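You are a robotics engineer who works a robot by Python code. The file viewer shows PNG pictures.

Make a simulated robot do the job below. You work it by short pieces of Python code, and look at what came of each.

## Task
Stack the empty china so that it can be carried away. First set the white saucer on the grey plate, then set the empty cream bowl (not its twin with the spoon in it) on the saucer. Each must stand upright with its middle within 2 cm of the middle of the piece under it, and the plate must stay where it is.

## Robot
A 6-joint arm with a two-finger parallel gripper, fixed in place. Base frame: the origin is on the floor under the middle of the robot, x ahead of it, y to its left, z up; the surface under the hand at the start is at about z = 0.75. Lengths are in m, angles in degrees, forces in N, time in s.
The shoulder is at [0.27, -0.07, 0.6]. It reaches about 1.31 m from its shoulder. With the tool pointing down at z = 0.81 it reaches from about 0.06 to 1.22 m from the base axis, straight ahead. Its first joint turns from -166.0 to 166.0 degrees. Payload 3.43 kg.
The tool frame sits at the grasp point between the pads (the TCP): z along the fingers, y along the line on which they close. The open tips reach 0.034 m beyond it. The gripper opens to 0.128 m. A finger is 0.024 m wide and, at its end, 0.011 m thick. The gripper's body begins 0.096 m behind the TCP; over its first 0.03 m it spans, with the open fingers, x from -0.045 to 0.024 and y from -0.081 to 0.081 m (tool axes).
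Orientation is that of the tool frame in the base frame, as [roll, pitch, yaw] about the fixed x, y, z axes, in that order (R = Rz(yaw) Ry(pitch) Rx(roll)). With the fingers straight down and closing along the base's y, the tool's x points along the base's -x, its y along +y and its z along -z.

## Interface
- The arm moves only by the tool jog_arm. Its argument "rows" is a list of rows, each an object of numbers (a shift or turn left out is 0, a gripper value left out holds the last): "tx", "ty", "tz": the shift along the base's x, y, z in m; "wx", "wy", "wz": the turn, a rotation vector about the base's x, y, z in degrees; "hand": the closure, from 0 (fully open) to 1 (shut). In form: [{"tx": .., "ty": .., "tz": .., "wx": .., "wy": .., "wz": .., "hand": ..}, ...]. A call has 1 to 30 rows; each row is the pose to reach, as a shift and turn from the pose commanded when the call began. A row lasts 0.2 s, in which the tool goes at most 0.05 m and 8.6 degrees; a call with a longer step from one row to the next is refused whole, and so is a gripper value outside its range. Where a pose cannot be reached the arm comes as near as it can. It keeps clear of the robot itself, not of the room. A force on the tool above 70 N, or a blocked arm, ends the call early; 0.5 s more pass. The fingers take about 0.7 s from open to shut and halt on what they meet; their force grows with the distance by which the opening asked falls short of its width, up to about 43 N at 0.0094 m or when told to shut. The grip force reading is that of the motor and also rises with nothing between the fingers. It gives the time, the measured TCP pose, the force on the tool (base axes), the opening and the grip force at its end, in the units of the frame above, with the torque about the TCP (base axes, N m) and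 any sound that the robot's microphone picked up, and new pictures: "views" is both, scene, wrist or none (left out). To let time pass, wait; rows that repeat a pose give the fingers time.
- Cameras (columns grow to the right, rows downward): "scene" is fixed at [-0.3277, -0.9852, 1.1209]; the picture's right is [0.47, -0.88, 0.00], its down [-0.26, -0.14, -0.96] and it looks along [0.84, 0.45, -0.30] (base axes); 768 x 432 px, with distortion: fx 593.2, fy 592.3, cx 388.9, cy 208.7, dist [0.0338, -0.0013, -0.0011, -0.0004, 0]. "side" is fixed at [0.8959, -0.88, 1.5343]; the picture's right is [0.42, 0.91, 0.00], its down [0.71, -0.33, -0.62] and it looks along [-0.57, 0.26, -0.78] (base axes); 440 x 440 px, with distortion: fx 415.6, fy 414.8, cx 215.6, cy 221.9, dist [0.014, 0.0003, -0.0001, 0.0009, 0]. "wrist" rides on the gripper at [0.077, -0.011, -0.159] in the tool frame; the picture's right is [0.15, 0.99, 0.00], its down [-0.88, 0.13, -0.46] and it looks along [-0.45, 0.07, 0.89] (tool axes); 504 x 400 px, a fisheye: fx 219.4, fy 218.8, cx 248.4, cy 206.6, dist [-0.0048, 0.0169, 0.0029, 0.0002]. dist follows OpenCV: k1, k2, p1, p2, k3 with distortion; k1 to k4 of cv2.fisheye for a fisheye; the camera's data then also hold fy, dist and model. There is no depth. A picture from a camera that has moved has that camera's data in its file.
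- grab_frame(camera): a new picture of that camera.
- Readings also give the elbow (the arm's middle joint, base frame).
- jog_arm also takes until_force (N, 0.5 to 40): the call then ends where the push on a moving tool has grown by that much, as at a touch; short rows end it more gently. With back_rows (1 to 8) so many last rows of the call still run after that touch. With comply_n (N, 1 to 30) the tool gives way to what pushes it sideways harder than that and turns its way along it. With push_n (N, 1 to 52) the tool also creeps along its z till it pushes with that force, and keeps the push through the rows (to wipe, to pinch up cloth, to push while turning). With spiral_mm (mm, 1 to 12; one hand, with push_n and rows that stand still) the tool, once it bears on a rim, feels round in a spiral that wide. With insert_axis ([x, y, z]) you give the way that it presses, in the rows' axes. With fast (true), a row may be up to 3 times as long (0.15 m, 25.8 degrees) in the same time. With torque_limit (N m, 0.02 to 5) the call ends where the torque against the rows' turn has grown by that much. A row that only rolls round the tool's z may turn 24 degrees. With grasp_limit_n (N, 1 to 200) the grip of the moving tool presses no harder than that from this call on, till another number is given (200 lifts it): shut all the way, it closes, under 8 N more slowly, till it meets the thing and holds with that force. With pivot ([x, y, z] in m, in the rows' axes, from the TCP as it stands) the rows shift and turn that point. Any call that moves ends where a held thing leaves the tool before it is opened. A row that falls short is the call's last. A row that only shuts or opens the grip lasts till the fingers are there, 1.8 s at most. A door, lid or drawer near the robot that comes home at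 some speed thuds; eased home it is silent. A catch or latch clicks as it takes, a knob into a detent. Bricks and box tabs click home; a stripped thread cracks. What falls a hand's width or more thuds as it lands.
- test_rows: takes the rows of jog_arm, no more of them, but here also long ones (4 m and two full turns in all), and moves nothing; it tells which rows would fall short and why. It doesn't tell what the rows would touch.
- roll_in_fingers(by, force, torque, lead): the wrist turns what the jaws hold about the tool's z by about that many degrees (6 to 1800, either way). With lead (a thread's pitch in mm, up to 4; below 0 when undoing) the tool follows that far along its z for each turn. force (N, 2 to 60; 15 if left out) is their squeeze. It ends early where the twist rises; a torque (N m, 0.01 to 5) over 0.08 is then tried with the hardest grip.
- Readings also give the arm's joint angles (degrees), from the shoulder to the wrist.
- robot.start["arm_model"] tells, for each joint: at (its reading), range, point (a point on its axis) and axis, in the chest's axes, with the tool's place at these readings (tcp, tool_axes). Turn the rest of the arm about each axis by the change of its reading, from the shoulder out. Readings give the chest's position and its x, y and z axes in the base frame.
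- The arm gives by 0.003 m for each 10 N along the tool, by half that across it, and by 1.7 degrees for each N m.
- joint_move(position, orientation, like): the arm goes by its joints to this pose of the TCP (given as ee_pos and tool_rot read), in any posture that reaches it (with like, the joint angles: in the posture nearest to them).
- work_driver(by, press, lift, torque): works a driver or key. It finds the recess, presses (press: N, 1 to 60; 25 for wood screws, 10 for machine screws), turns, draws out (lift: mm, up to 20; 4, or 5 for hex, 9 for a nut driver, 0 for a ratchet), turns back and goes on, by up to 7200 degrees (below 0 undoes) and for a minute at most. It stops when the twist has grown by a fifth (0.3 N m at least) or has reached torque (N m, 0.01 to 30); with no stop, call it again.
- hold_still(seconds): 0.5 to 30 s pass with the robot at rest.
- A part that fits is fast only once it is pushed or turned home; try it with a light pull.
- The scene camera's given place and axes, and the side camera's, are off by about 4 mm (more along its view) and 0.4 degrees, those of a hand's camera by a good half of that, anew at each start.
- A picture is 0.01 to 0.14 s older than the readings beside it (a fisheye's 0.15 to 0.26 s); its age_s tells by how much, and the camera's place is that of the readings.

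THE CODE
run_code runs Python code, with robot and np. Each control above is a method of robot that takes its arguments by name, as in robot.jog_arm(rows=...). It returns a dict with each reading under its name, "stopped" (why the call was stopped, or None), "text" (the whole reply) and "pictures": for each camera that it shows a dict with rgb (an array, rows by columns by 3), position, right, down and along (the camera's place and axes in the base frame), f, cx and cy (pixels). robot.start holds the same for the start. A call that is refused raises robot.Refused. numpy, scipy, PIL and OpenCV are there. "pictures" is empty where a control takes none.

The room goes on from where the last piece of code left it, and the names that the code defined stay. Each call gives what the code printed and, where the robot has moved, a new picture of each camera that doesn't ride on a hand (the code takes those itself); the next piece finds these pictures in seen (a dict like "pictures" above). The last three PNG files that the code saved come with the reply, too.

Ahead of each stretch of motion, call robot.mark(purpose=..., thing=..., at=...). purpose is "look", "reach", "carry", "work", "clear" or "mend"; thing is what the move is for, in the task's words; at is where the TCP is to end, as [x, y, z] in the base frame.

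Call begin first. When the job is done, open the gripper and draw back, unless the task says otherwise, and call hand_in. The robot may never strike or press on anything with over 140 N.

Request:
begin()

```text
The code runs in /workdir/runs/start0.
time: 0.0
ee_pos: [0.5957, -0.4122, 0.9902]
tool_rot: [180.0, -0.2, 180.0]
contact_force: [0.1, -0.3, 0.5]
torque: [-0.03, -0.01, -0.01]
grip_width: 0.128
grip_force: 0.0
joint angles: [46.3, -6.0, 0.0, 93.1, 0.0, 92.9, -46.3]
elbow: [0.2588, -0.0598, 1.1762]
chest position: [0.2707, -0.0006, 0.5991]
chest axes: [[1.0, 0.0, -0.0013], [0.0, 1.0, 0.0013], [0.0013, -0.0013, 1.0]]
at 0 s; pictures: scene, side
```

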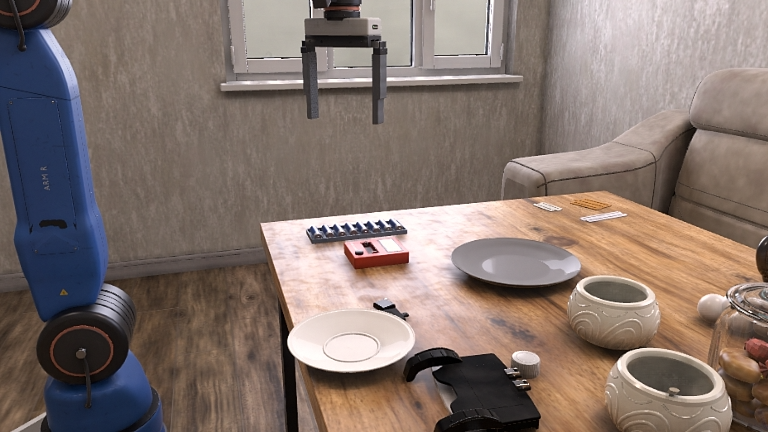

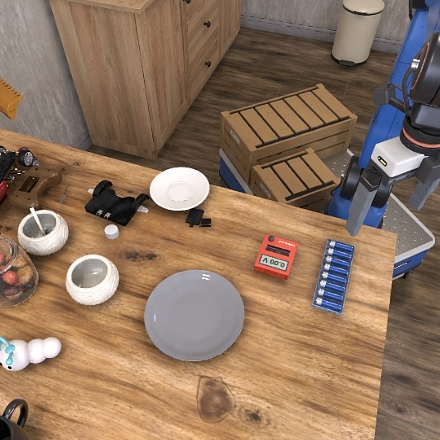

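```python
import cv2
from PIL import Image
print(robot.start.keys())
for k,v in robot.start.items():
    if k not in('pictures',): print(k, v)
for c,p in robot.start['pictures'].items():
    print(c,{k:v for k,v in p.items() if k!='rgb'})
w=robot.grab_frame(camera='wrist')
print(w.keys())
W0=w['pictures']['wrist']
print({k:v for k,v in W0.items() if k!='rgb'})
S0=robot.start['pictures']['scene'];D0=robot.start['pictures']['side']
def save(a,name,s=2,box=None):
    a=np.asarray(a).astype(np.uint8)
    if box: a=a[box[1]:box[3],box[0]:box[2]]
    Image.fromarray(cv2.resize(a,None,fx=s,fy=s,interpolation=cv2.INTER_CUBIC)).save(name)
save(S0['rgb'],'s.png',2);save(D0['rgb'],'d.png',3);save(W0['rgb'],'w.png',2)
```

```text
dict_keys(['stopped', 'text', 'time', 'ee_pos', 'tool_rot', 'contact_force', 'torque', 'grip_width', 'grip_force', 'joint angles', 'elbow', 'chest position', 'chest axes', 'pictures', 'arm_model'])
stopped None
text time: 0.0
ee_pos: [0.5957, -0.4122, 0.9902]
tool_rot: [180.0, -0.2, 180.0]
contact_force: [0.1, -0.3, 0.5]
torque: [-0.03, -0.01, -0.01]
grip_width: 0.128
grip_force: 0.0
joint angles: [46.3, -6.0, 0.0, 93.1, 0.0, 92.9, -46.3]
elbow: [0.2588, -0.0598, 1.1762]
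chest position: [0.2707, -0.0006, 0.5991]
chest axes: [[1.0, 0.0, -0.0013], [0.0, 1.0, 0.0013], [0.0013, -0.0013, 1.0]]
time 0.0
ee_pos [0.5957, -0.4122, 0.9902]
tool_rot [180.0, -0.2, 180.0]
contact_force [0.1, -0.3, 0.5]
torque [-0.03, -0.01, -0.01]
grip_width 0.128
grip_force 0.0
joint angles [46.3, -6.0, 0.0, 93.1, 0.0, 92.9, -46.3]
elbow [0.2588, -0.0598, 1.1762]
chest position [0.2707, -0.0006, 0.5991]
chest axes [[1.0, 0.0, -0.0013], [0.0, 1.0, 0.0013], [0.0013, -0.0013, 1.0]]
arm_model {'at': [46.33, -6.0, 0.0, 93.09, 0.0, 92.88, -46.32], 'range': [[-164.0, 164.0], [-84.0, 118.0], [0.0, 0.0], [2.0, 147.0], [-164.0, 164.0], [-115.0, 115.0], [-172.0, 172.0]], 'point': [[-0.0006, -0.0694, -0.1633], [-0.0008, -0.0692, 0.0016], [-0.0134, -0.056, 0.1724], [-0.012, -0.0575, 0.5756], [0.0939, -0.1685, 0.6286], [0.3226, -0.408, 0.6461], [0.3227, -0.4081, 0.5761]], 'axis': [[0.0013, -0.0013, -1.0], [0.7233, 0.6905, 0.0], [0.0, 0.0, 0.0], [0.7233, 0.6905, 0.0], [0.6896, -0.7223, 0.0526], [0.7233, 0.6905, 0.0], [0.0016, -0.0017, -1.0]], 'slides': [False, False, False, False, False, False, False], 'tcp': [0.323, -0.4084, 0.3951], 'tool_axes': [[-1.0, 0.0001, -0.0016], [0.0001, 1.0, -0.0017], [0.0016, -0.0017, -1.0]]}
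scene {'position': array([-0.3277, -0.9852,  1.1209]), 'right': array([ 0.4733, -0.8809,  0.    ]), 'down': array([-0.2601, -0.1397, -0.9554]), 'along': array([ 0.8416,  0.4522, -0.2952]), 'f': 593.2, 'cx': 388.9, 'cy': 208.7, 'fy': 592.3, 'dist': array([ 0.0338, -0.0013, -0.0011, -0.0004,  0.    ]), 'model': 'radial', 'age_s': 0.038}
wrist {'position': array([ 0.5198, -0.4216,  1.1501]), 'right': array([-0.1457,  0.9893,  0.0016]), 'down': array([0.881 , 0.129 , 0.4551]), 'along': array([ 0.45  ,  0.0677, -0.8904]), 'f': 219.4, 'cx': 248.4, 'cy': 206.6, 'fy': 218.8, 'dist': array([-0.0048,  0.0169,  0.0029,  0.0002]), 'model': 'fisheye', 'age_s': 0.215}
side {'position': array([ 0.8959, -0.88  ,  1.5343]), 'right': array([0.4203, 0.9074, 0.    ]), 'down': array([ 0.7095, -0.3286, -0.6234]), 'along': array([-0.5657,  0.262 , -0.7819]), 'f': 415.6, 'cx': 215.6, 'cy': 221.9, 'fy': 414.8, 'dist': array([ 0.014 ,  0.0003, -0.0001,  0.0009,  0.    ]), 'model': 'radial', 'age_s': 0.028}
dict_keys(['stopped', 'text', 'taken', 'pictures'])
{'position': array([ 0.5198, -0.4216,  1.1501]), 'right': array([-0.1457,  0.9893,  0.0016]), 'down': array([0.881 , 0.129 , 0.4551]), 'along': array([ 0.45  ,  0.0677, -0.8904]), 'f': 219.4, 'cx': 248.4, 'cy': 206.6, 'fy': 218.8, 'dist': array([-0.0048,  0.0169,  0.0029,  0.0002]), 'model': 'fisheye', 'age_s': 0.215}
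at 0 s; pictures: s.png, d.png, w.png
```

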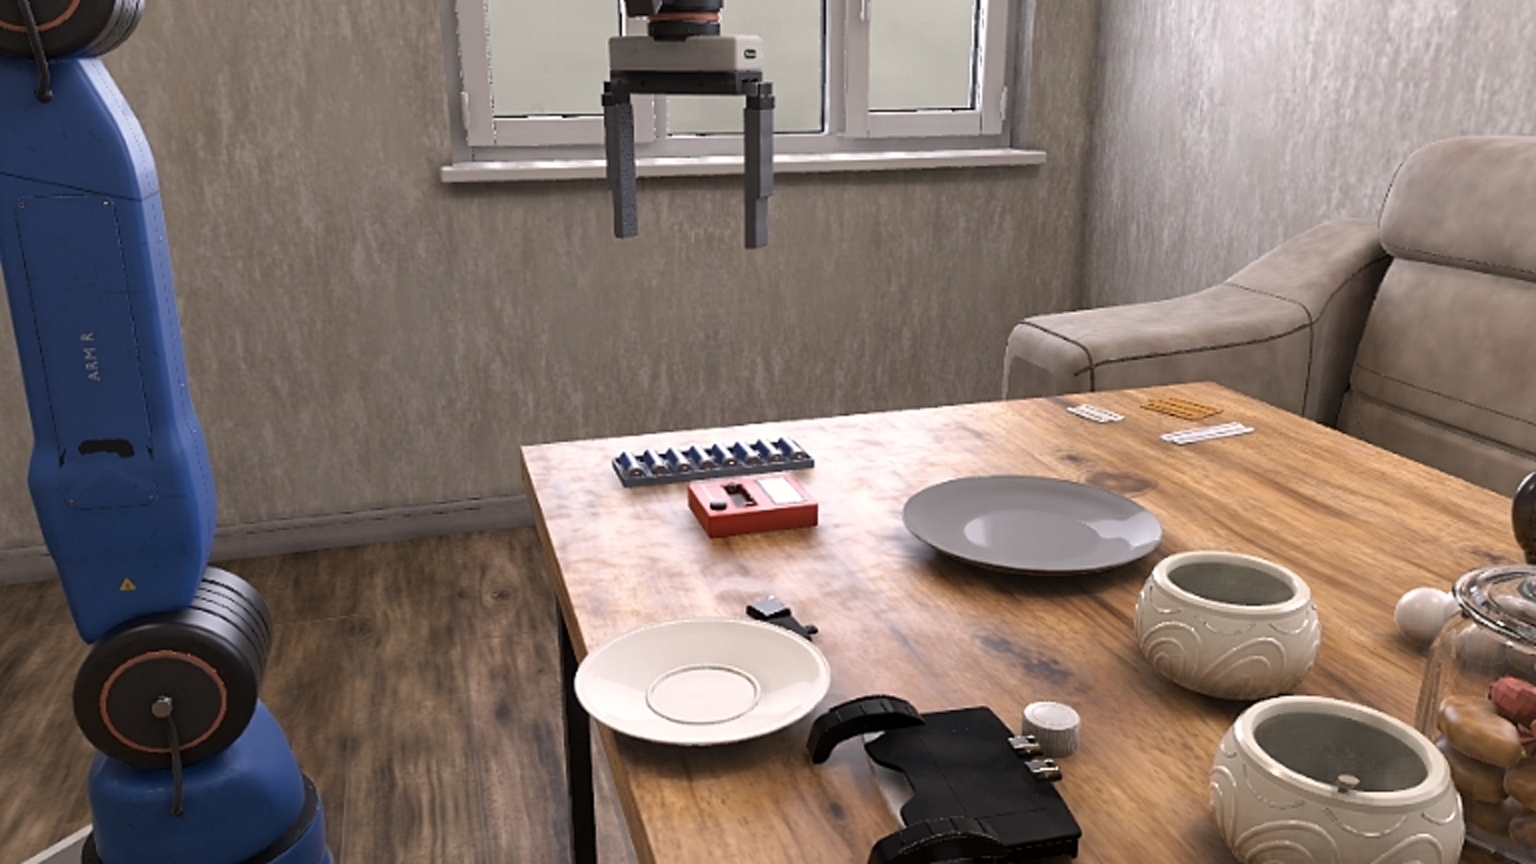

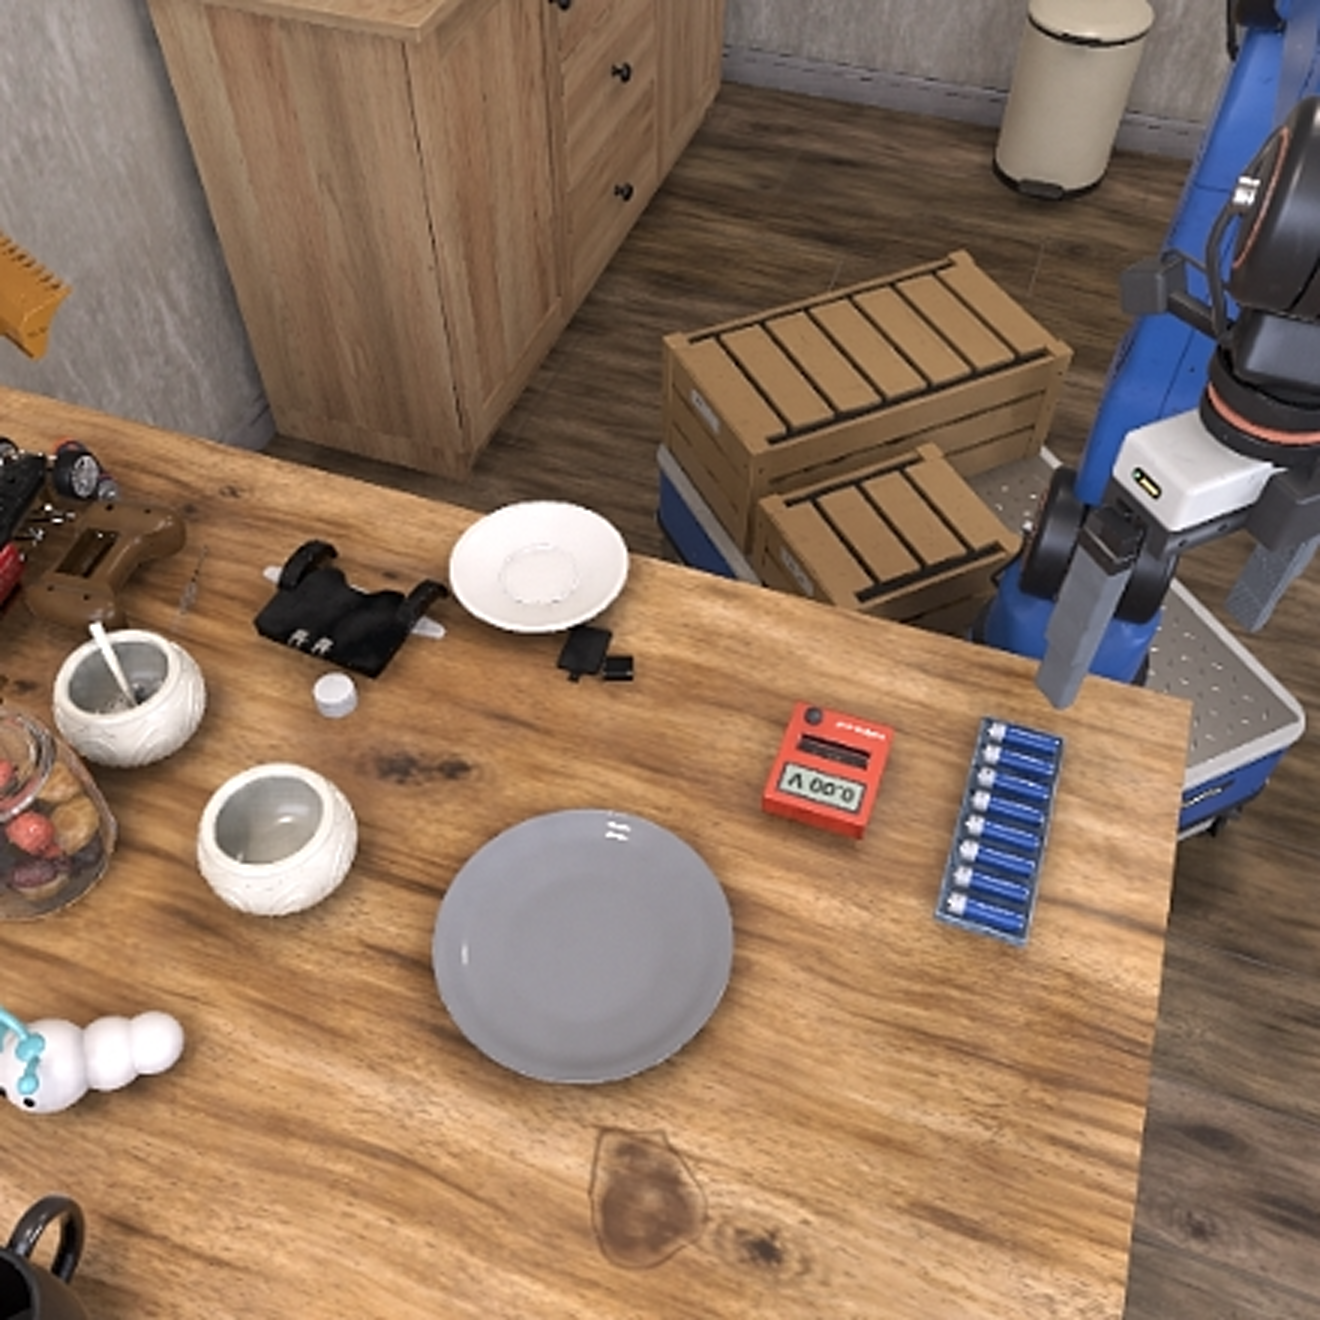

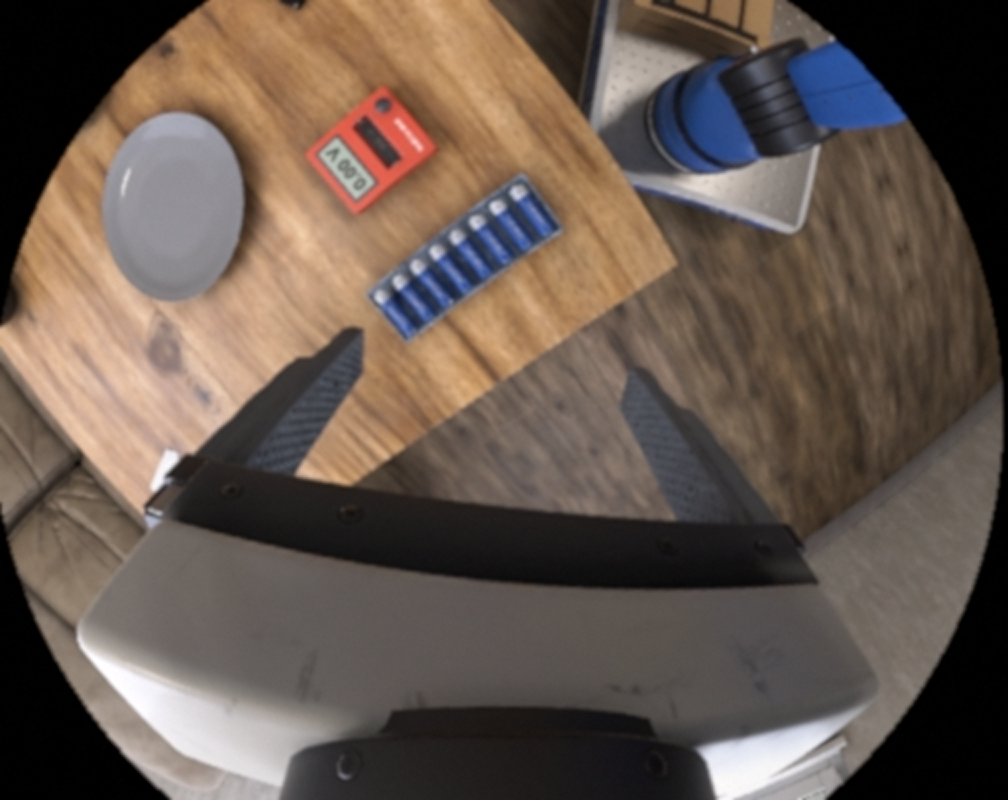

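```python
from scipy.spatial.transform import Rotation as Rot
from scipy.optimize import least_squares
def KD(c): return np.array([[c['f'],0,c['cx']],[0,c['fy'],c['cy']],[0,0,1.]]),np.array(c['dist'],float)
def RC(c): return np.array([c['right'],c['down'],c['along']],float)
def proj(c,P):
    P=np.atleast_2d(np.array(P,float)); X=(P-c['position'])@RC(c).T
    K,D=KD(c)
    if c['model']=='fisheye':
        r=np.hypot(X[:,0],X[:,1]); th=np.arctan2(r,X[:,2])
        td=th*(1+D[0]*th**2+D[1]*th**4+D[2]*th**6+D[3]*th**8)
        return np.c_[K[0,0]*td*X[:,0]/r+K[0,2],K[1,1]*td*X[:,1]/r+K[1,2]]
    return cv2.projectPoints(X.reshape(-1,1,3),np.zeros(3),np.zeros(3),K,D)[0].reshape(-1,2)
def ray(c,uv):
    uv=np.atleast_2d(np.array(uv,float));K,D=KD(c)
    if c['model']=='fisheye':
        x=(uv[:,0]-K[0,2])/K[0,0];y=(uv[:,1]-K[1,2])/K[1,1];td=np.hypot(x,y);th=td.copy()
        for i in range(30):
            f=th*(1+D[0]*th**2+D[1]*th**4+D[2]*th**6+D[3]*th**8)-td
            df=1+3*D[0]*th**2+5*D[1]*th**4+7*D[2]*th**6+9*D[3]*th**8
            th=th-f/df
        d=np.c_[np.sin(th)*x/td,np.sin(th)*y/td,np.cos(th)]
    else:
        n=cv2.undistortPoints(uv.reshape(-1,1,2),K,D).reshape(-1,2);d=np.c_[n,np.ones(len(n))]
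    d=d@RC(c);return d/np.linalg.norm(d,axis=1,keepdims=True)
def onz(c,uv,z):
    d=ray(c,uv);t=(z-c['position'][2])/d[:,2];return c['position']+d*t[:,None]
def tri(*obs):
    A=np.zeros((3,3));b=np.zeros(3)
    for c,uv in obs:
        d=ray(c,uv)[0];M=np.eye(3)-np.outer(d,d);A+=M;b+=M@c['position']
    P=np.linalg.solve(A,b)
    return P,[np.round(proj(c,P)[0]-uv,1) for c,uv in obs]
print('table corner',tri((S0,(260.5,223)),(D0,(397,234)),(W0,(338.5,132.5))))
print('fingers',proj(S0,[[0.5957,-0.4122+s*0.0695,0.9902-0.034] for s in (1,-1)]),proj(D0,[[0.5957,-0.4122+s*0.0695,0.9902-0.034] for s in (1,-1)]))
print('saucer',tri((S0,(351.5,347)),(D0,(179.5,191))))
save(S0['rgb'],'a.png',8,(275,285,445,390));save(S0['rgb'],'b.png',6,(440,225,680,360));save(D0['rgb'],'c.png',6,(50,155,260,370))
```

```text
table corner (array([ 0.53740916, -0.23830724,  0.74406408]), [array([3. , 1.1]), array([ 0.7, -0.6]), array([ 2., -1.])])
fingers [[320.26007604 116.95115055]
 [385.23775812 122.48107288]] [[413.41669036 205.96521772]
 [350.54602714 231.34793878]]
saucer (array([ 0.19981647, -0.65594296,  0.75586337]), [array([3.2, 1.8]), array([ 1.1, -1.2])])
at 0 s; pictures: a.png, b.png, c.png
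```

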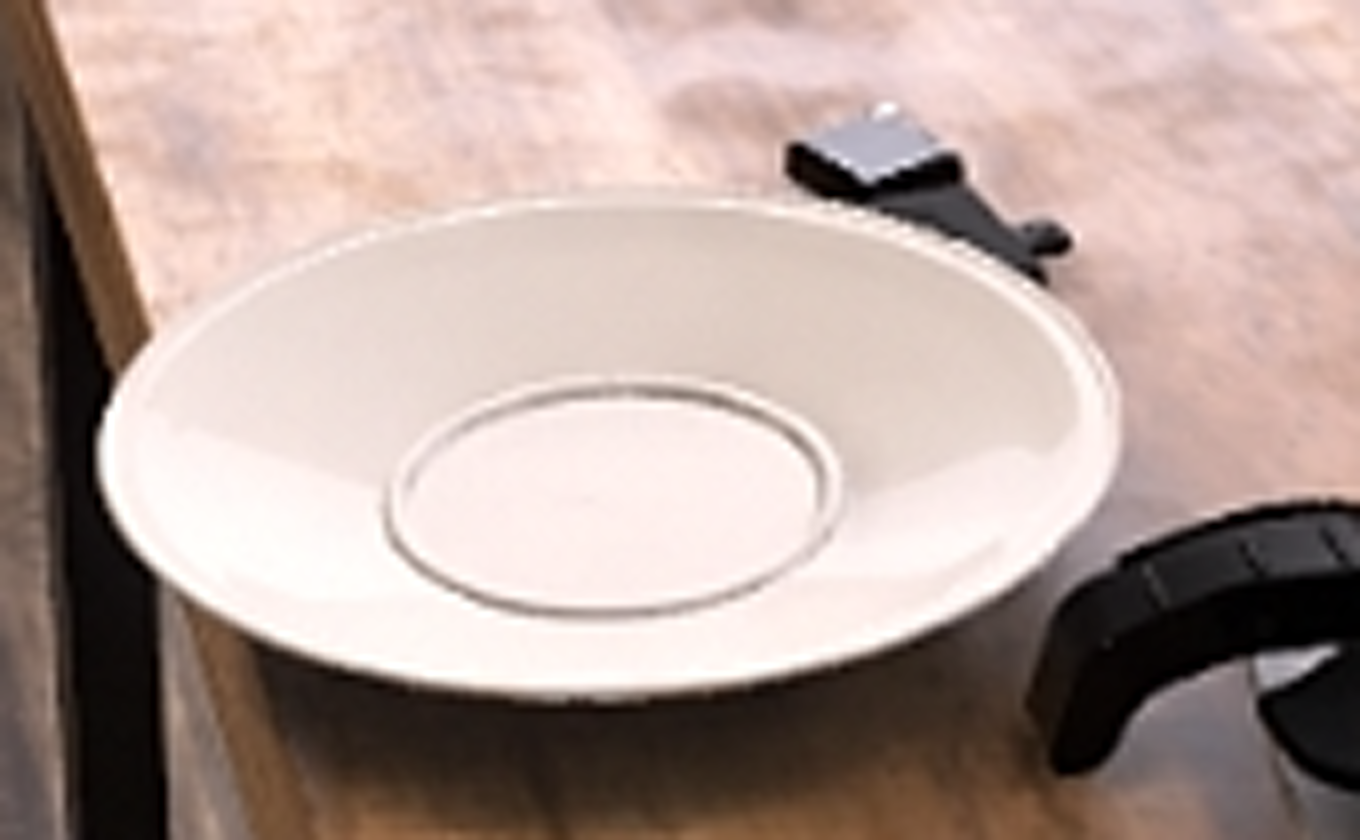

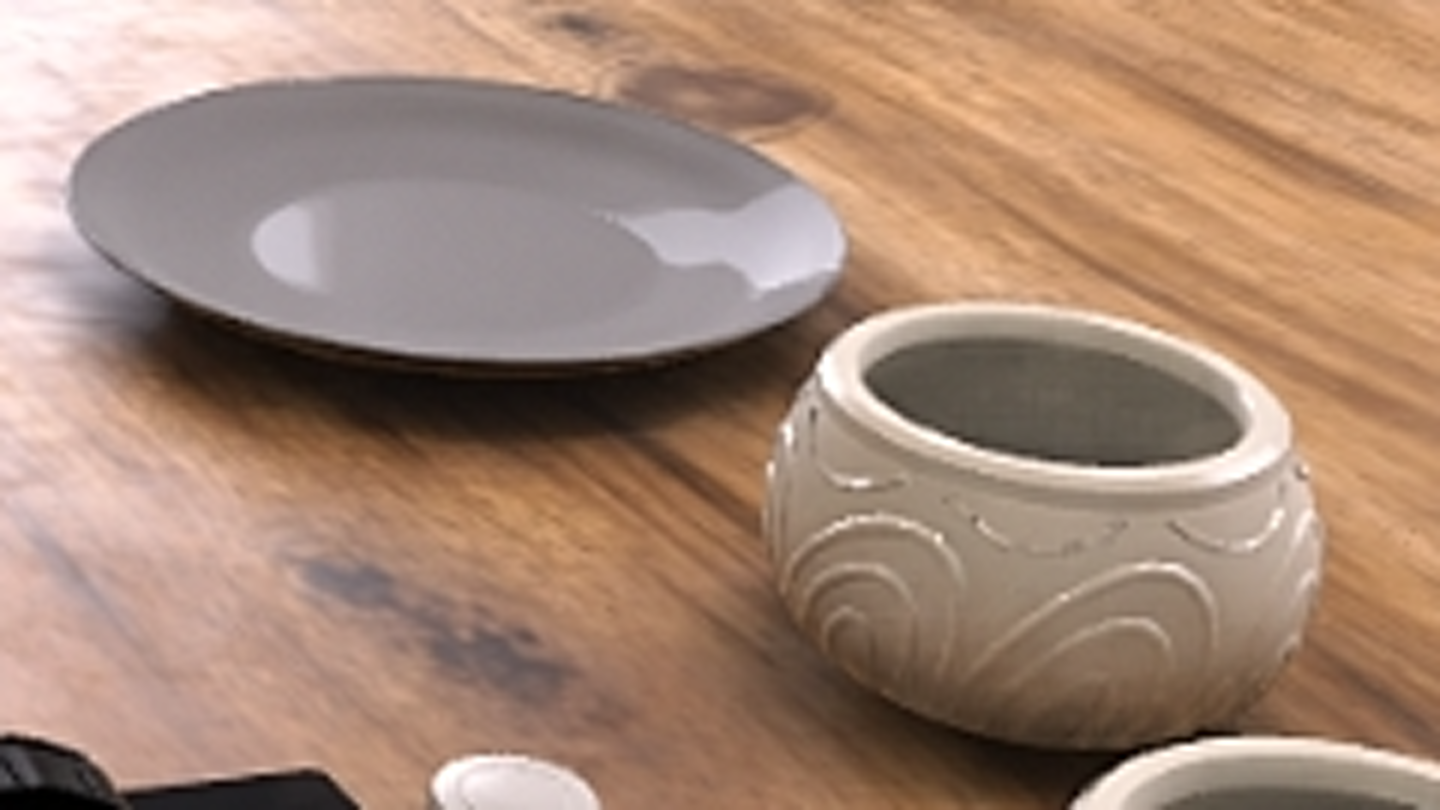

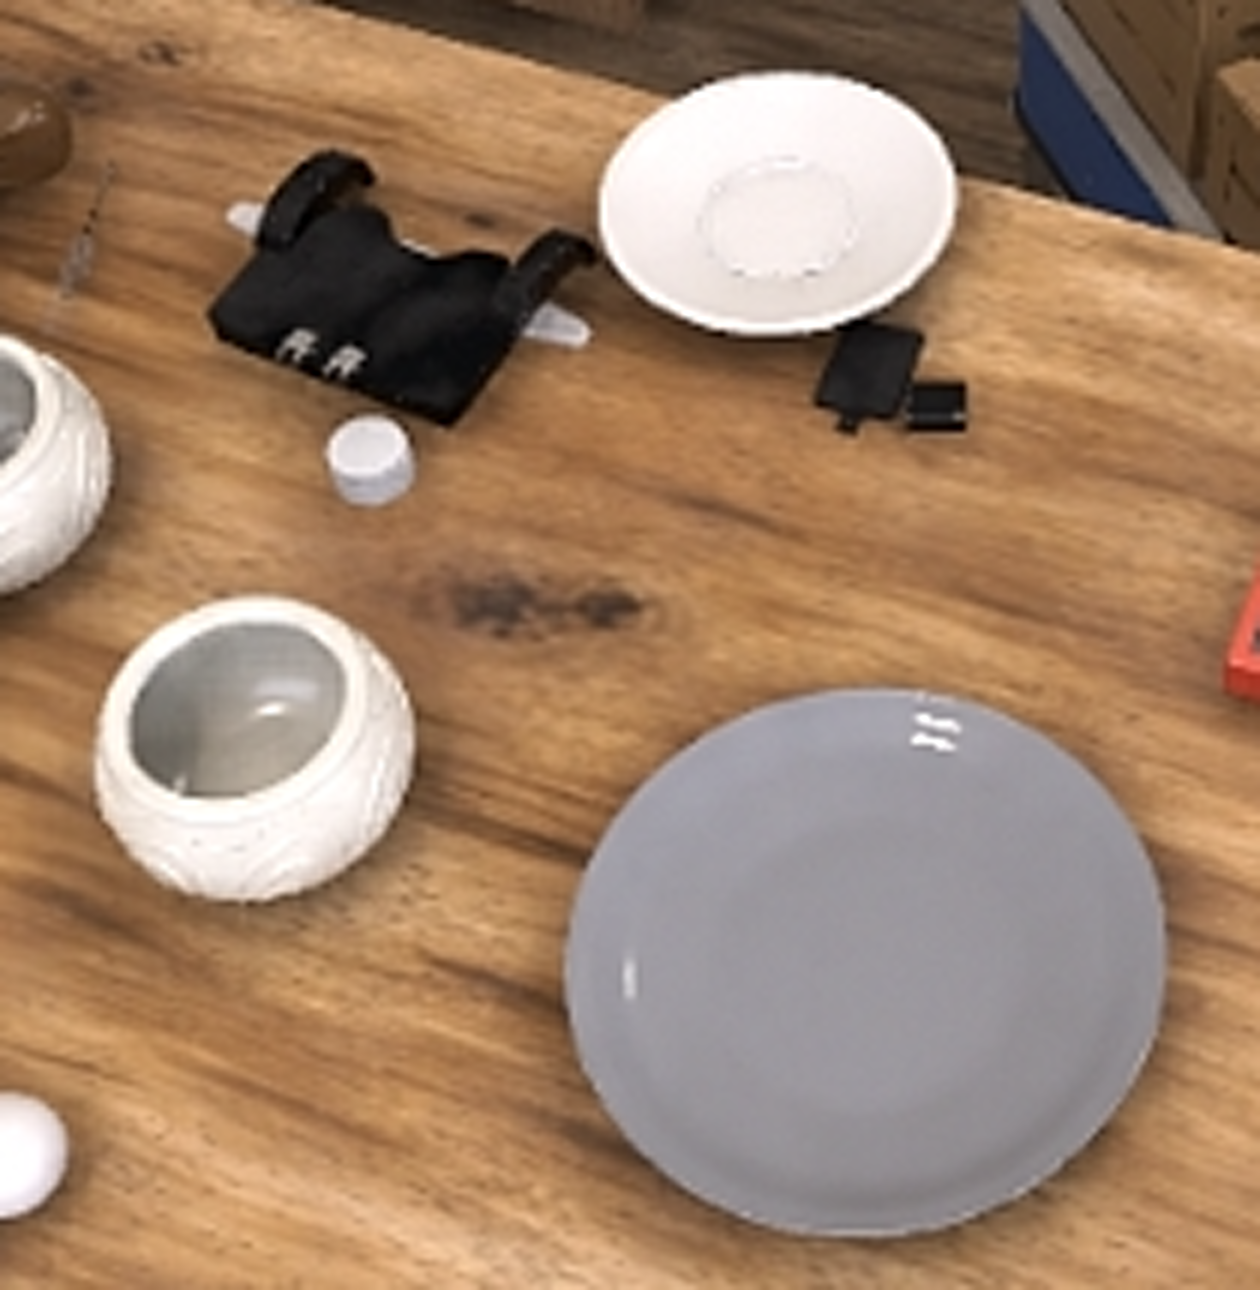

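```python
def grid(a,box,s,step=10):
    a=np.asarray(a).astype(np.uint8)[box[1]:box[3],box[0]:box[2]]
    b=cv2.resize(a,None,fx=s,fy=s,interpolation=cv2.INTER_CUBIC)
    return b
def tile(ims):
    h=max(i.shape[0] for i in ims)
    return np.hstack([np.pad(i,((0,h-i.shape[0]),(0,0),(0,0))) for i in ims])
Image.fromarray(tile([grid(S0['rgb'],(295,30,395,130),7),grid(D0['rgb'],(340,145,440,245),7)])).save('a.png')
save(S0['rgb'],'b.png',8,(250,205,420,280))
Image.fromarray(tile([grid(D0['rgb'],(245,220,405,320),5),grid(W0['rgb'],(145,35,345,180),4)])).save('c.png')
```

```text
at 0 s; pictures: a.png, b.png, c.png
```

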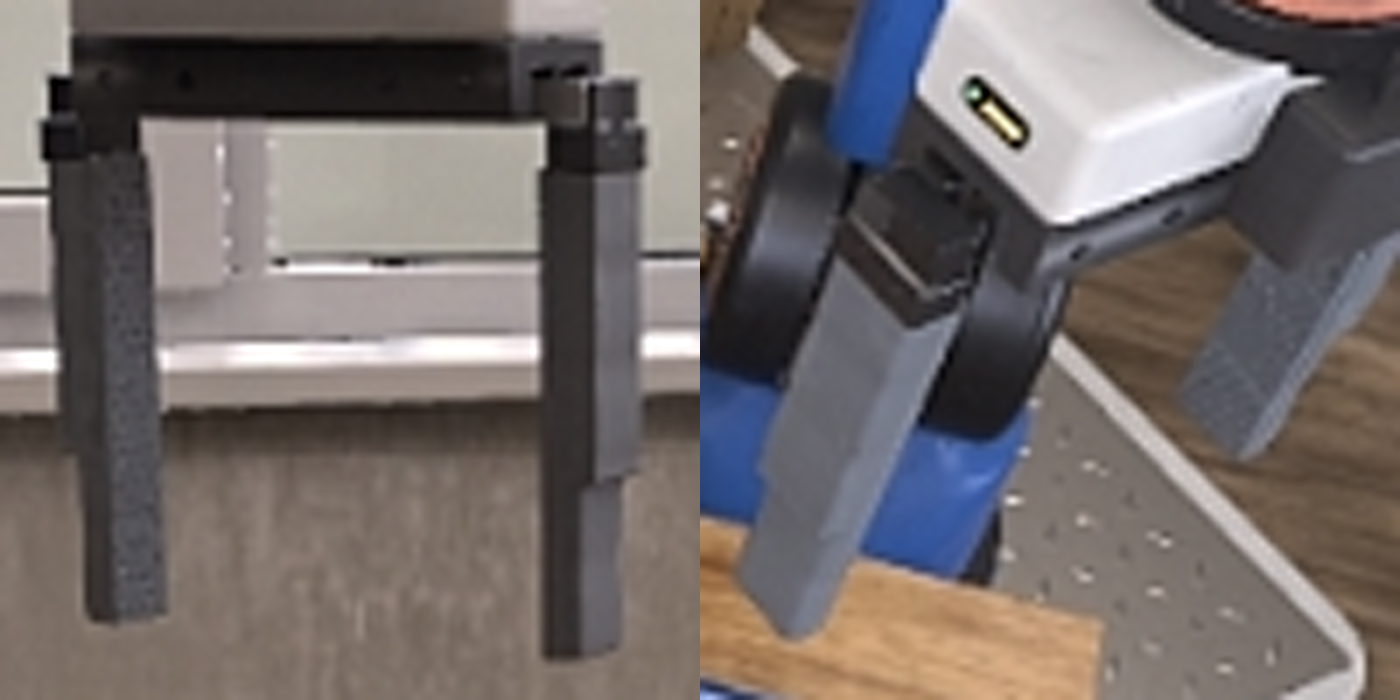

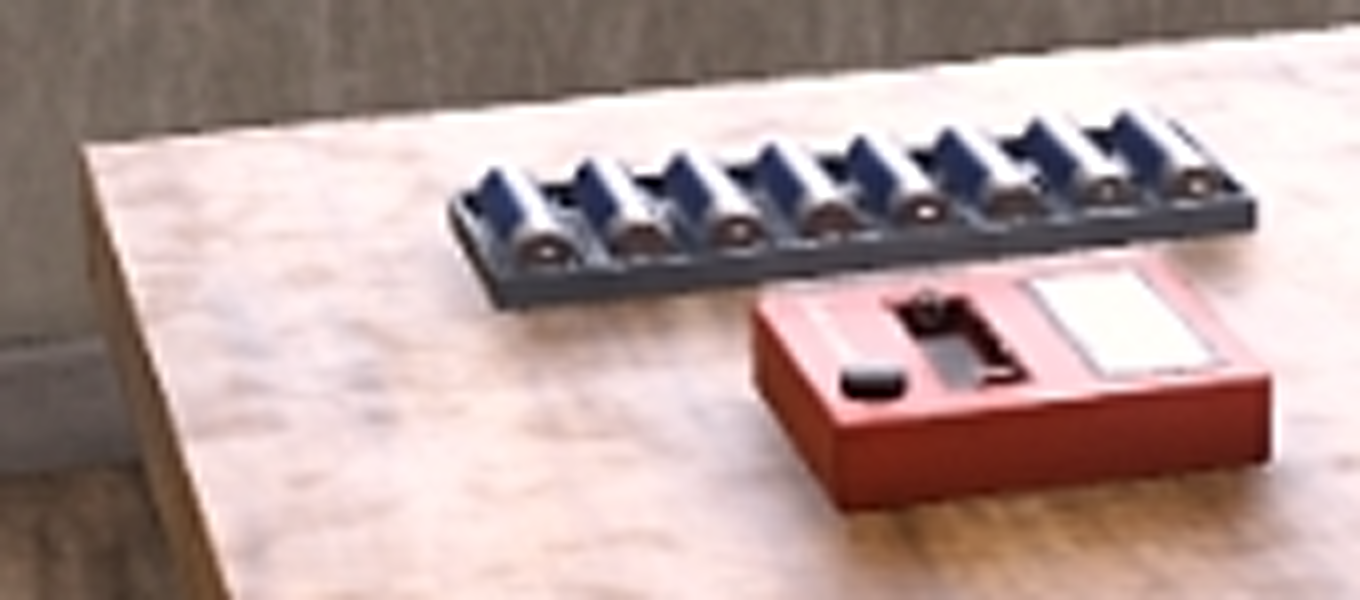

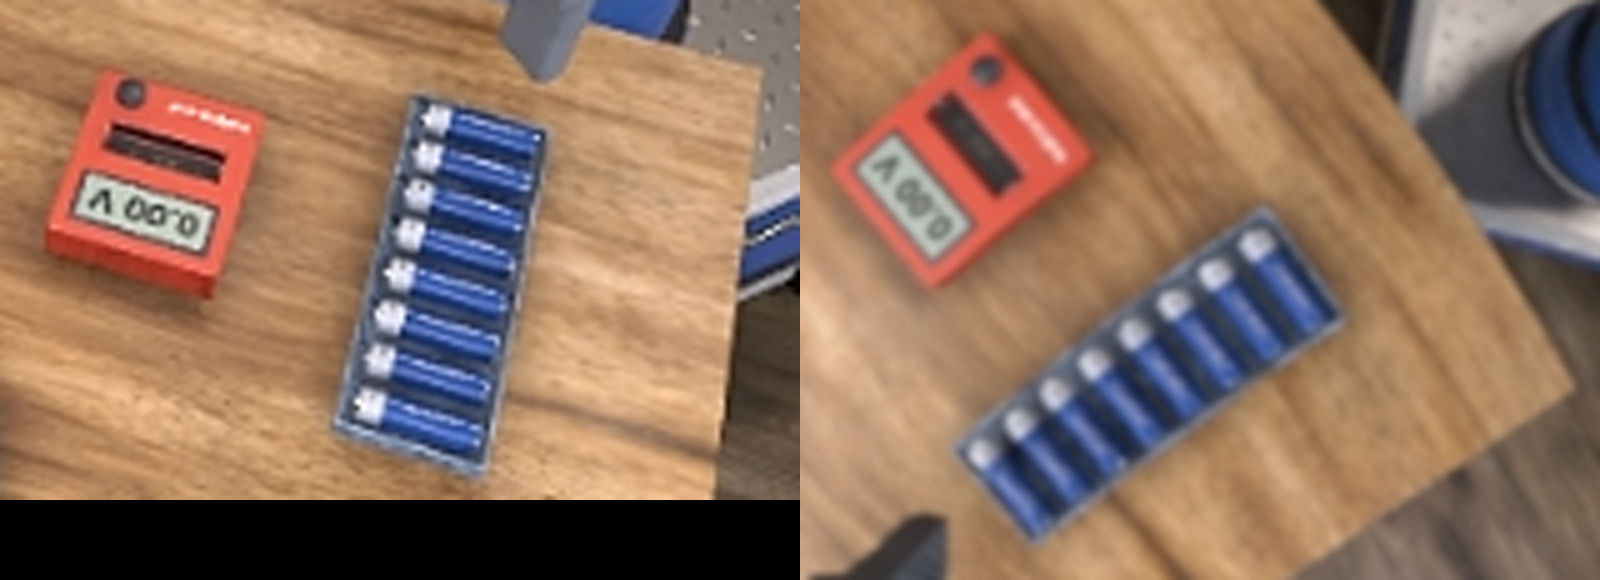

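```python
from scipy.ndimage import map_coordinates, gaussian_filter
def px(pts,box,s,ox=0): 
    p=np.array(pts,float)-[ox,0]; return (p+0.5)/s-0.5+np.array(box[:2])
def circ(c,n=120,nrm=None):
    t=np.linspace(0,2*np.pi,n,endpoint=False)
    P=np.c_[c[3]*np.cos(t),c[3]*np.sin(t),0*t]
    if len(c)>4: P=Rot.from_rotvec([c[4],c[5],0]).apply(P)
    return P+np.array(c[:3])
def refine(cam,pts,w=1.5,n=60,keep=None):
    e=cv2.fitEllipse(np.array(pts,np.float32));(cx,cy),(a,b),an=e;an=np.radians(an)
    t=np.linspace(0,2*np.pi,n,endpoint=False);Rm=np.array([[np.cos(an),-np.sin(an)],[np.sin(an),np.cos(an)]])
    p=np.c_[a/2*np.cos(t),b/2*np.sin(t)]@Rm.T+[cx,cy];nn=np.c_[np.cos(t)/a,np.sin(t)/b]@Rm.T;nn/=np.linalg.norm(nn,axis=1,keepdims=True)
    return snap(cam,p,nn,w)
def snap(cam,p,nn,w,thr=12):
    im=cam['rgb'].astype(float);s=np.arange(-w-.5,w+.51,.1);out=[]
    for q,m in zip(p,nn):
        L=q+s[:,None]*m
        if L.min()<1 or L[:,0].max()>im.shape[1]-2 or L[:,1].max()>im.shape[0]-2: continue
        v=np.stack([map_coordinates(im[...,k],[L[:,1],L[:,0]],order=1) for k in range(3)],1)
        g=np.linalg.norm(v[10:]-v[:-10],axis=1);i=g.argmax()
        if g[i]>thr and 0<i<len(g)-1: out.append(L[i+5])
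    return np.array(out)
def cres(cam,c,pts):
    q=proj(cam,circ(c,240));d=np.linalg.norm(pts[:,None]-q[None],axis=2);i=d.argmin(1)
    t=q[(i+1)%240]-q[i-1];t/=np.linalg.norm(t,axis=1,keepdims=True);e=pts-q[i]
    return t[:,0]*e[:,1]-t[:,1]*e[:,0]
sauS=refine(S0,px([(97,455),(150,350),(300,250),(450,205),(620,190),(800,203),(950,248),(1060,305),(1120,420),(1080,530),(950,620),(800,672),(600,698),(400,683),(250,635),(150,565)],(275,285),8),1.0)
sauD=refine(D0,px([(598,215),(620,150),(690,95),(790,71),(880,92),(940,145),(957,200),(930,265),(860,315),(770,334),(680,315),(620,270)],(50,155),6))
plS=refine(S0,px([(67,195),(120,125),(220,88),(380,75),(560,92),(700,132),(800,180),(848,245),(800,310),(680,352),(520,364),(350,350),(200,310),(100,250)],(440,225),6))
plD=refine(D0,px([(565,970),(600,850),(700,742),(880,688),(1030,722),(1130,820),(1166,940),(1130,1080),(1020,1195),(860,1238),(700,1192),(600,1090)],(50,155),6))
plW=refine(W0,px([(103,205),(120,145),(180,112),(225,140),(244,200),(225,268),(172,300),(122,268)],(0,0),2),2)
boS=px([(820,375),(850,330),(920,305),(1000,301),(1100,315),(1200,350),(1270,395),(1292,435),(1260,472),(1160,492),(1050,485),(950,458),(860,412)],(440,225),6)
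boD=px([(103,735),(125,670),(180,618),(260,596),(325,612),(362,655),(368,705),(340,765),(280,808),(210,824),(145,808),(112,775)],(50,155),6)
biS=px([(862,370),(885,335),(980,318),(1100,332),(1200,367),(1245,405),(1238,440),(1200,460),(1120,466),(1020,455),(930,425),(880,395)],(440,225),6)
biD=refine(D0,px([(130,730),(150,675),(200,632),(262,620),(320,640),(347,690),(330,745),(280,785),(215,799),(160,782)],(50,155),6))
fS=lambda p:px(p,(250,205),8);fD=lambda p:px(p,(245,220),5);fW=lambda p:px(p,(145,35),4,800)
LM=[{'S':fS((82,146)),'D':fD((763,70)),'W0':fW((1576,387))},
{'S':fS((835,428)),'D':fD((104,68)),'W0':fW((987,32))},
{'S':fS((1272,373)),'D':fD((47,222)),'W0':fW((831,168))},
{'S':fS((753,298)),'D':fD((266,110)),'W0':fW((1098,156))},
{'S':fS((1160,250)),'D':fD((216,272)),'W0':fW((933,289))},
{'S':fS((873,372)),'D':fD((130,92)),'W0':fW((986,71))},
{'S':fS((497,282)),'D':fD((413,94)),'W0':fW((1263,205))},
{'S':fS((1256,200)),'D':fD((334,425)),'W0':fW((952,447))},
{'S':fS((449,197)),'D':fD((549,127)),'W0':fW((1346,319))},
{'S':px((1051,716),(0,0),2),'D':px((368,449),(50,155),6)},
{'S':px((722,97),(440,225),6),'D':px((647,1200),(0,0),3)}]
CI={'sau':{'S':sauS,'D':sauD},'pl':{'S':plS,'D':plD,'W0':plW},'bo':{'S':boS,'D':boD},'bi':{'S':biS,'D':biD}}
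def TR(r): return Rot.from_euler('xyz',r['tool_rot'],degrees=True)
def t2b(r,p): return np.array(r['ee_pos'])+TR(r).apply(p)
st=robot.start
gS=lambda p:px(p,(295,30),7);gD=lambda p:px(p,(340,145),7,700)
CP=[('S',t2b(st,[0,.0695,.034]),gS((126,619))),('S',t2b(st,[0,-.0695,.034]),gS((582,655))),
('D',t2b(st,[0,.064,.034]),gD((1208,430))),('D',t2b(st,[0,-.075,.034]),gD((762,610)))]
def adj(c,d):
    c=dict(c);R=Rot.from_rotvec(np.radians(d[3:]))
    c['position']=c['position']+d[:3]
    for k in('right','down','along'):c[k]=R.apply(c[k])
    return c
def adjw(c,r,d): return adj(c,np.r_[TR(r).apply(d[:3]),TR(r).apply(d[3:])])
WV={'W0':(W0,st)}
def cams(x):
    C={'S':adj(S0,x[:6]),'D':adj(D0,x[6:12])}
    for k,(c,r) in WV.items():C[k]=adjw(c,r,x[12:18])
    return C
C0={'sau':[.2,-.656,.77,.07],'pl':[.56,-.69,.77,.1],'bo':[.44,-.88,.81,.045],'bi':[.44,-.88,.81,.037]}
def BA():
    C=cams(np.zeros(18))
    x0=np.r_[np.zeros(18),np.concatenate([tri(*[(C[k],v) for k,v in l.items()])[0] for l in LM]),np.concatenate([C0[k] for k in CI])]
    def f(x,v=False):
        C=cams(x);r=[x[:18]/np.array([.004]*3+[.35]*3+[.004]*3+[.35]*3+[.002]*3+[.25]*3)]
        for k,P,uv in CP:r.append((proj(C[k],P)[0]-uv)/.6)
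        i=18
        for l in LM:
            for k,uv in l.items():r.append((proj(C[k],x[i:i+3])[0]-uv)/.6)
            i+=3
        for n,o in CI.items():
            for k,p in o.items():
                e=cres(C[k],x[i:i+4],p);r.append(e/.5*np.sqrt(10/len(p)))
                if v:print(n,k,len(p),e.std().round(2),x[i:i+4].round(4))
            i+=4
        if v:print([np.round(a*.6,1) for a in r[1:1+len(CP)]])
        return np.concatenate(r)
    s=least_squares(f,x0,loss='soft_l1',x_scale='jac');f(s.x,True)
    print(s.x[:18].reshape(3,6).round(4));print(s.x[18:18+3*len(LM)].reshape(-1,3).round(4))
    return s.x[:18],dict(zip(CI,s.x[18+3*len(LM):].reshape(-1,4)))
np.set_printoptions(suppress=True,linewidth=150)
X,CC=BA();C=cams(X)
```

```text
sau S 56 0.46 [ 0.2045 -0.6596  0.7706  0.0746]
sau D 60 0.23 [ 0.2045 -0.6596  0.7706  0.0746]
pl S 59 0.41 [ 0.533  -0.7595  0.7712  0.0994]
pl D 60 0.3 [ 0.533  -0.7595  0.7712  0.0994]
pl W0 59 0.35 [ 0.533  -0.7595  0.7712  0.0994]
bo S 13 0.47 [ 0.3845 -0.9238  0.8137  0.0442]
bo D 12 0.2 [ 0.3845 -0.9238  0.8137  0.0442]
bi S 12 0.33 [ 0.3851 -0.9237  0.8141  0.0356]
bi D 60 0.32 [ 0.3851 -0.9237  0.8141  0.0356]
[array([ 0. , -0.3]), array([-0.2, -0.1]), array([-0.4,  0.1]), array([-0.1,  0.3])]
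[[-0.0001 -0.0034 -0.0029  0.085  -0.2015 -0.5791]
 [-0.0019  0.0021 -0.0032 -0.1494  0.0717 -0.147 ]
 [-0.0002 -0.0023 -0.0022  0.0274 -0.0932 -0.0734]]
[[ 0.5395 -0.2463  0.7493]
 [ 0.4216 -0.5341  0.7697]
 [ 0.4852 -0.5982  0.7711]
 [ 0.4749 -0.4802  0.7705]
 [ 0.5386 -0.5449  0.7718]
 [ 0.4409 -0.5312  0.7741]
 [ 0.4866 -0.4074  0.7579]
 [ 0.6135 -0.5331  0.7583]
 [ 0.5302 -0.3635  0.7581]
 [ 0.2584 -0.8519  0.7674]
 [ 0.6982 -0.7917  0.7534]]
at 0 s; pictures: none, as the robot has not moved
```

```python
def fitc(obs,c0,fix=None):
    def f(x):
        c=x if fix is None else np.r_[fix,x]
        return np.concatenate([cres(cam,c,np.array(p)) for cam,p in obs])
    s=least_squares(f,c0 if fix is None else c0[len(fix):],loss='soft_l1',f_scale=.4,x_scale=.001);return s.x.round(4),s.fun.std().round(2)
rS=px([(385,505),(420,440),(500,395),(620,376),(740,392),(815,435),(843,485),(810,550),(720,600),(600,617),(490,603),(415,562)],(275,285),8)
rD=px([(697,222),(720,178),(785,157),(840,178),(858,215),(835,260),(775,279),(720,262)],(50,155),6)
print('saucer ring',fitc([(C['S'],rS),(C['D'],rD)],[.2045,-.66,.757,.03]),fitc([(C['S'],rS)],[.2045,-.66,.757,.03],CC['sau'][:2]))
wS=px([(251,240),(280,205),(350,183),(440,178),(540,192),(620,225),(660,270),(620,315),(520,335),(400,322),(300,288)],(440,225),6)
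print('plate well',fitc([(C['S'],wS)],[.5,-.66,.757,.05],CC['pl'][:2]))
eD=onz(C['D'],px([(320,0),(480,45),(640,90),(980,182),(1250,252)],(50,155),6),.75)
eS=onz(C['S'],np.r_[px([(25,0),(150,325),(215,480)][:2],(275,285),8),fS([(82,146),(235,595)]),px([(655,860)],(0,0),2)],.75)
print(eD,eS)
E=np.r_[eD,eS][:,:2];m=E.mean(0);u=np.linalg.svd(E-m)[2];print(u,(E-m)@u[1],'saucer from edge',(CC['sau'][:2]-m)@u[1])
# top-down ortho view
def ortho(cam,z,xr=(.05,.75),yr=(-1.2,-.45),s=1500):
    xs=np.arange(xr[0],xr[1],1/s);ys=np.arange(yr[1],yr[0],-1/s);Xg,Yg=np.meshgrid(xs,ys)
    uv=proj(cam,np.c_[Xg.ravel(),Yg.ravel(),np.full(Xg.size,z)]).astype(np.float32)
    return cv2.remap(cam['rgb'].astype(np.uint8),uv[:,0].reshape(Xg.shape),uv[:,1].reshape(Xg.shape),cv2.INTER_CUBIC)
Image.fromarray(ortho(C['D'],.75)).save('a.png')
print('twin',tri((C['S'],(670,372)),(C['D'],(39,224))))
print('jar top',tri((C['S'],(770,300)),(C['D'],(-3,253))))
print('caterpillar end',tri((C['S'],(713,308)),(C['D'],(51,347.5))))
def over(cam,cs,box,s,pts=None):
    im=grid(cam['rgb'],box,s).copy()
    for c in cs:
        q=(proj(cam,circ(c))-box[:2]+.5)*s-.5
        cv2.polylines(im,[np.round(q*16).astype(np.int32)],True,(0,255,0),1,cv2.LINE_AA,4)
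    if pts is not None:
        for q in (proj(cam,pts)-box[:2]+.5)*s-.5: cv2.circle(im,tuple(np.round(q).astype(int).tolist()),2,(255,0,0),-1)
    return im
b=CC['bo'];prof=[(.8137,.0442),(.80,.049),(.79,.052),(.782,.0525),(.772,.05),(.76,.043),(.75,.03)]
cs=[[b[0],b[1],z,r] for z,r in prof]
Image.fromarray(tile([over(C['S'],cs,(555,265,675,360),7),over(C['D'],cs,(55,243,130,318),9)])).save('b.png')
```

```text
saucer ring (array([ 0.2038, -0.66  ,  0.7583,  0.034 ]), np.float64(0.22)) (array([0.7578, 0.0339]), np.float64(0.23))
plate well (array([0.7581, 0.0527]), np.float64(0.86))
[[-0.0195356  -0.79788211  0.75      ]
 [ 0.04051644 -0.74037318  0.75      ]
 [ 0.09869354 -0.68468704  0.75      ]
 [ 0.21443063 -0.57121928  0.75      ]
 [ 0.29965904 -0.48542224  0.75      ]] [[ 0.3186769  -0.46188406  0.75      ]
 [ 0.22625561 -0.558822    0.75      ]
 [ 0.53846184 -0.24744582  0.75      ]
 [ 0.33624938 -0.45060693  0.75      ]
 [ 0.07206034 -0.7126397   0.75      ]]
[[ 0.71058452  0.70361186]
 [ 0.70361186 -0.71058452]] [-0.00214683 -0.00075845  0.00060593  0.00141149  0.00041316 -0.00293151  0.00092237 -0.00066472  0.00141934  0.00172922] saucer from edge 0.057260252165141474
twin (array([ 0.21649654, -0.99273856,  0.81526178]), [array([-1. , -0.2]), array([-0.4,  0.1])])
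jar top (array([ 0.30449285, -1.06871707,  0.86742566]), [array([ 1.2, -0.1]), array([ 0.5, -0.1])])
caterpillar end (array([ 0.48636211, -1.03282589,  0.77047648]), [array([-0.2, -0. ]), array([-0.1,  0. ])])
at 0 s; pictures: a.png, b.png
```

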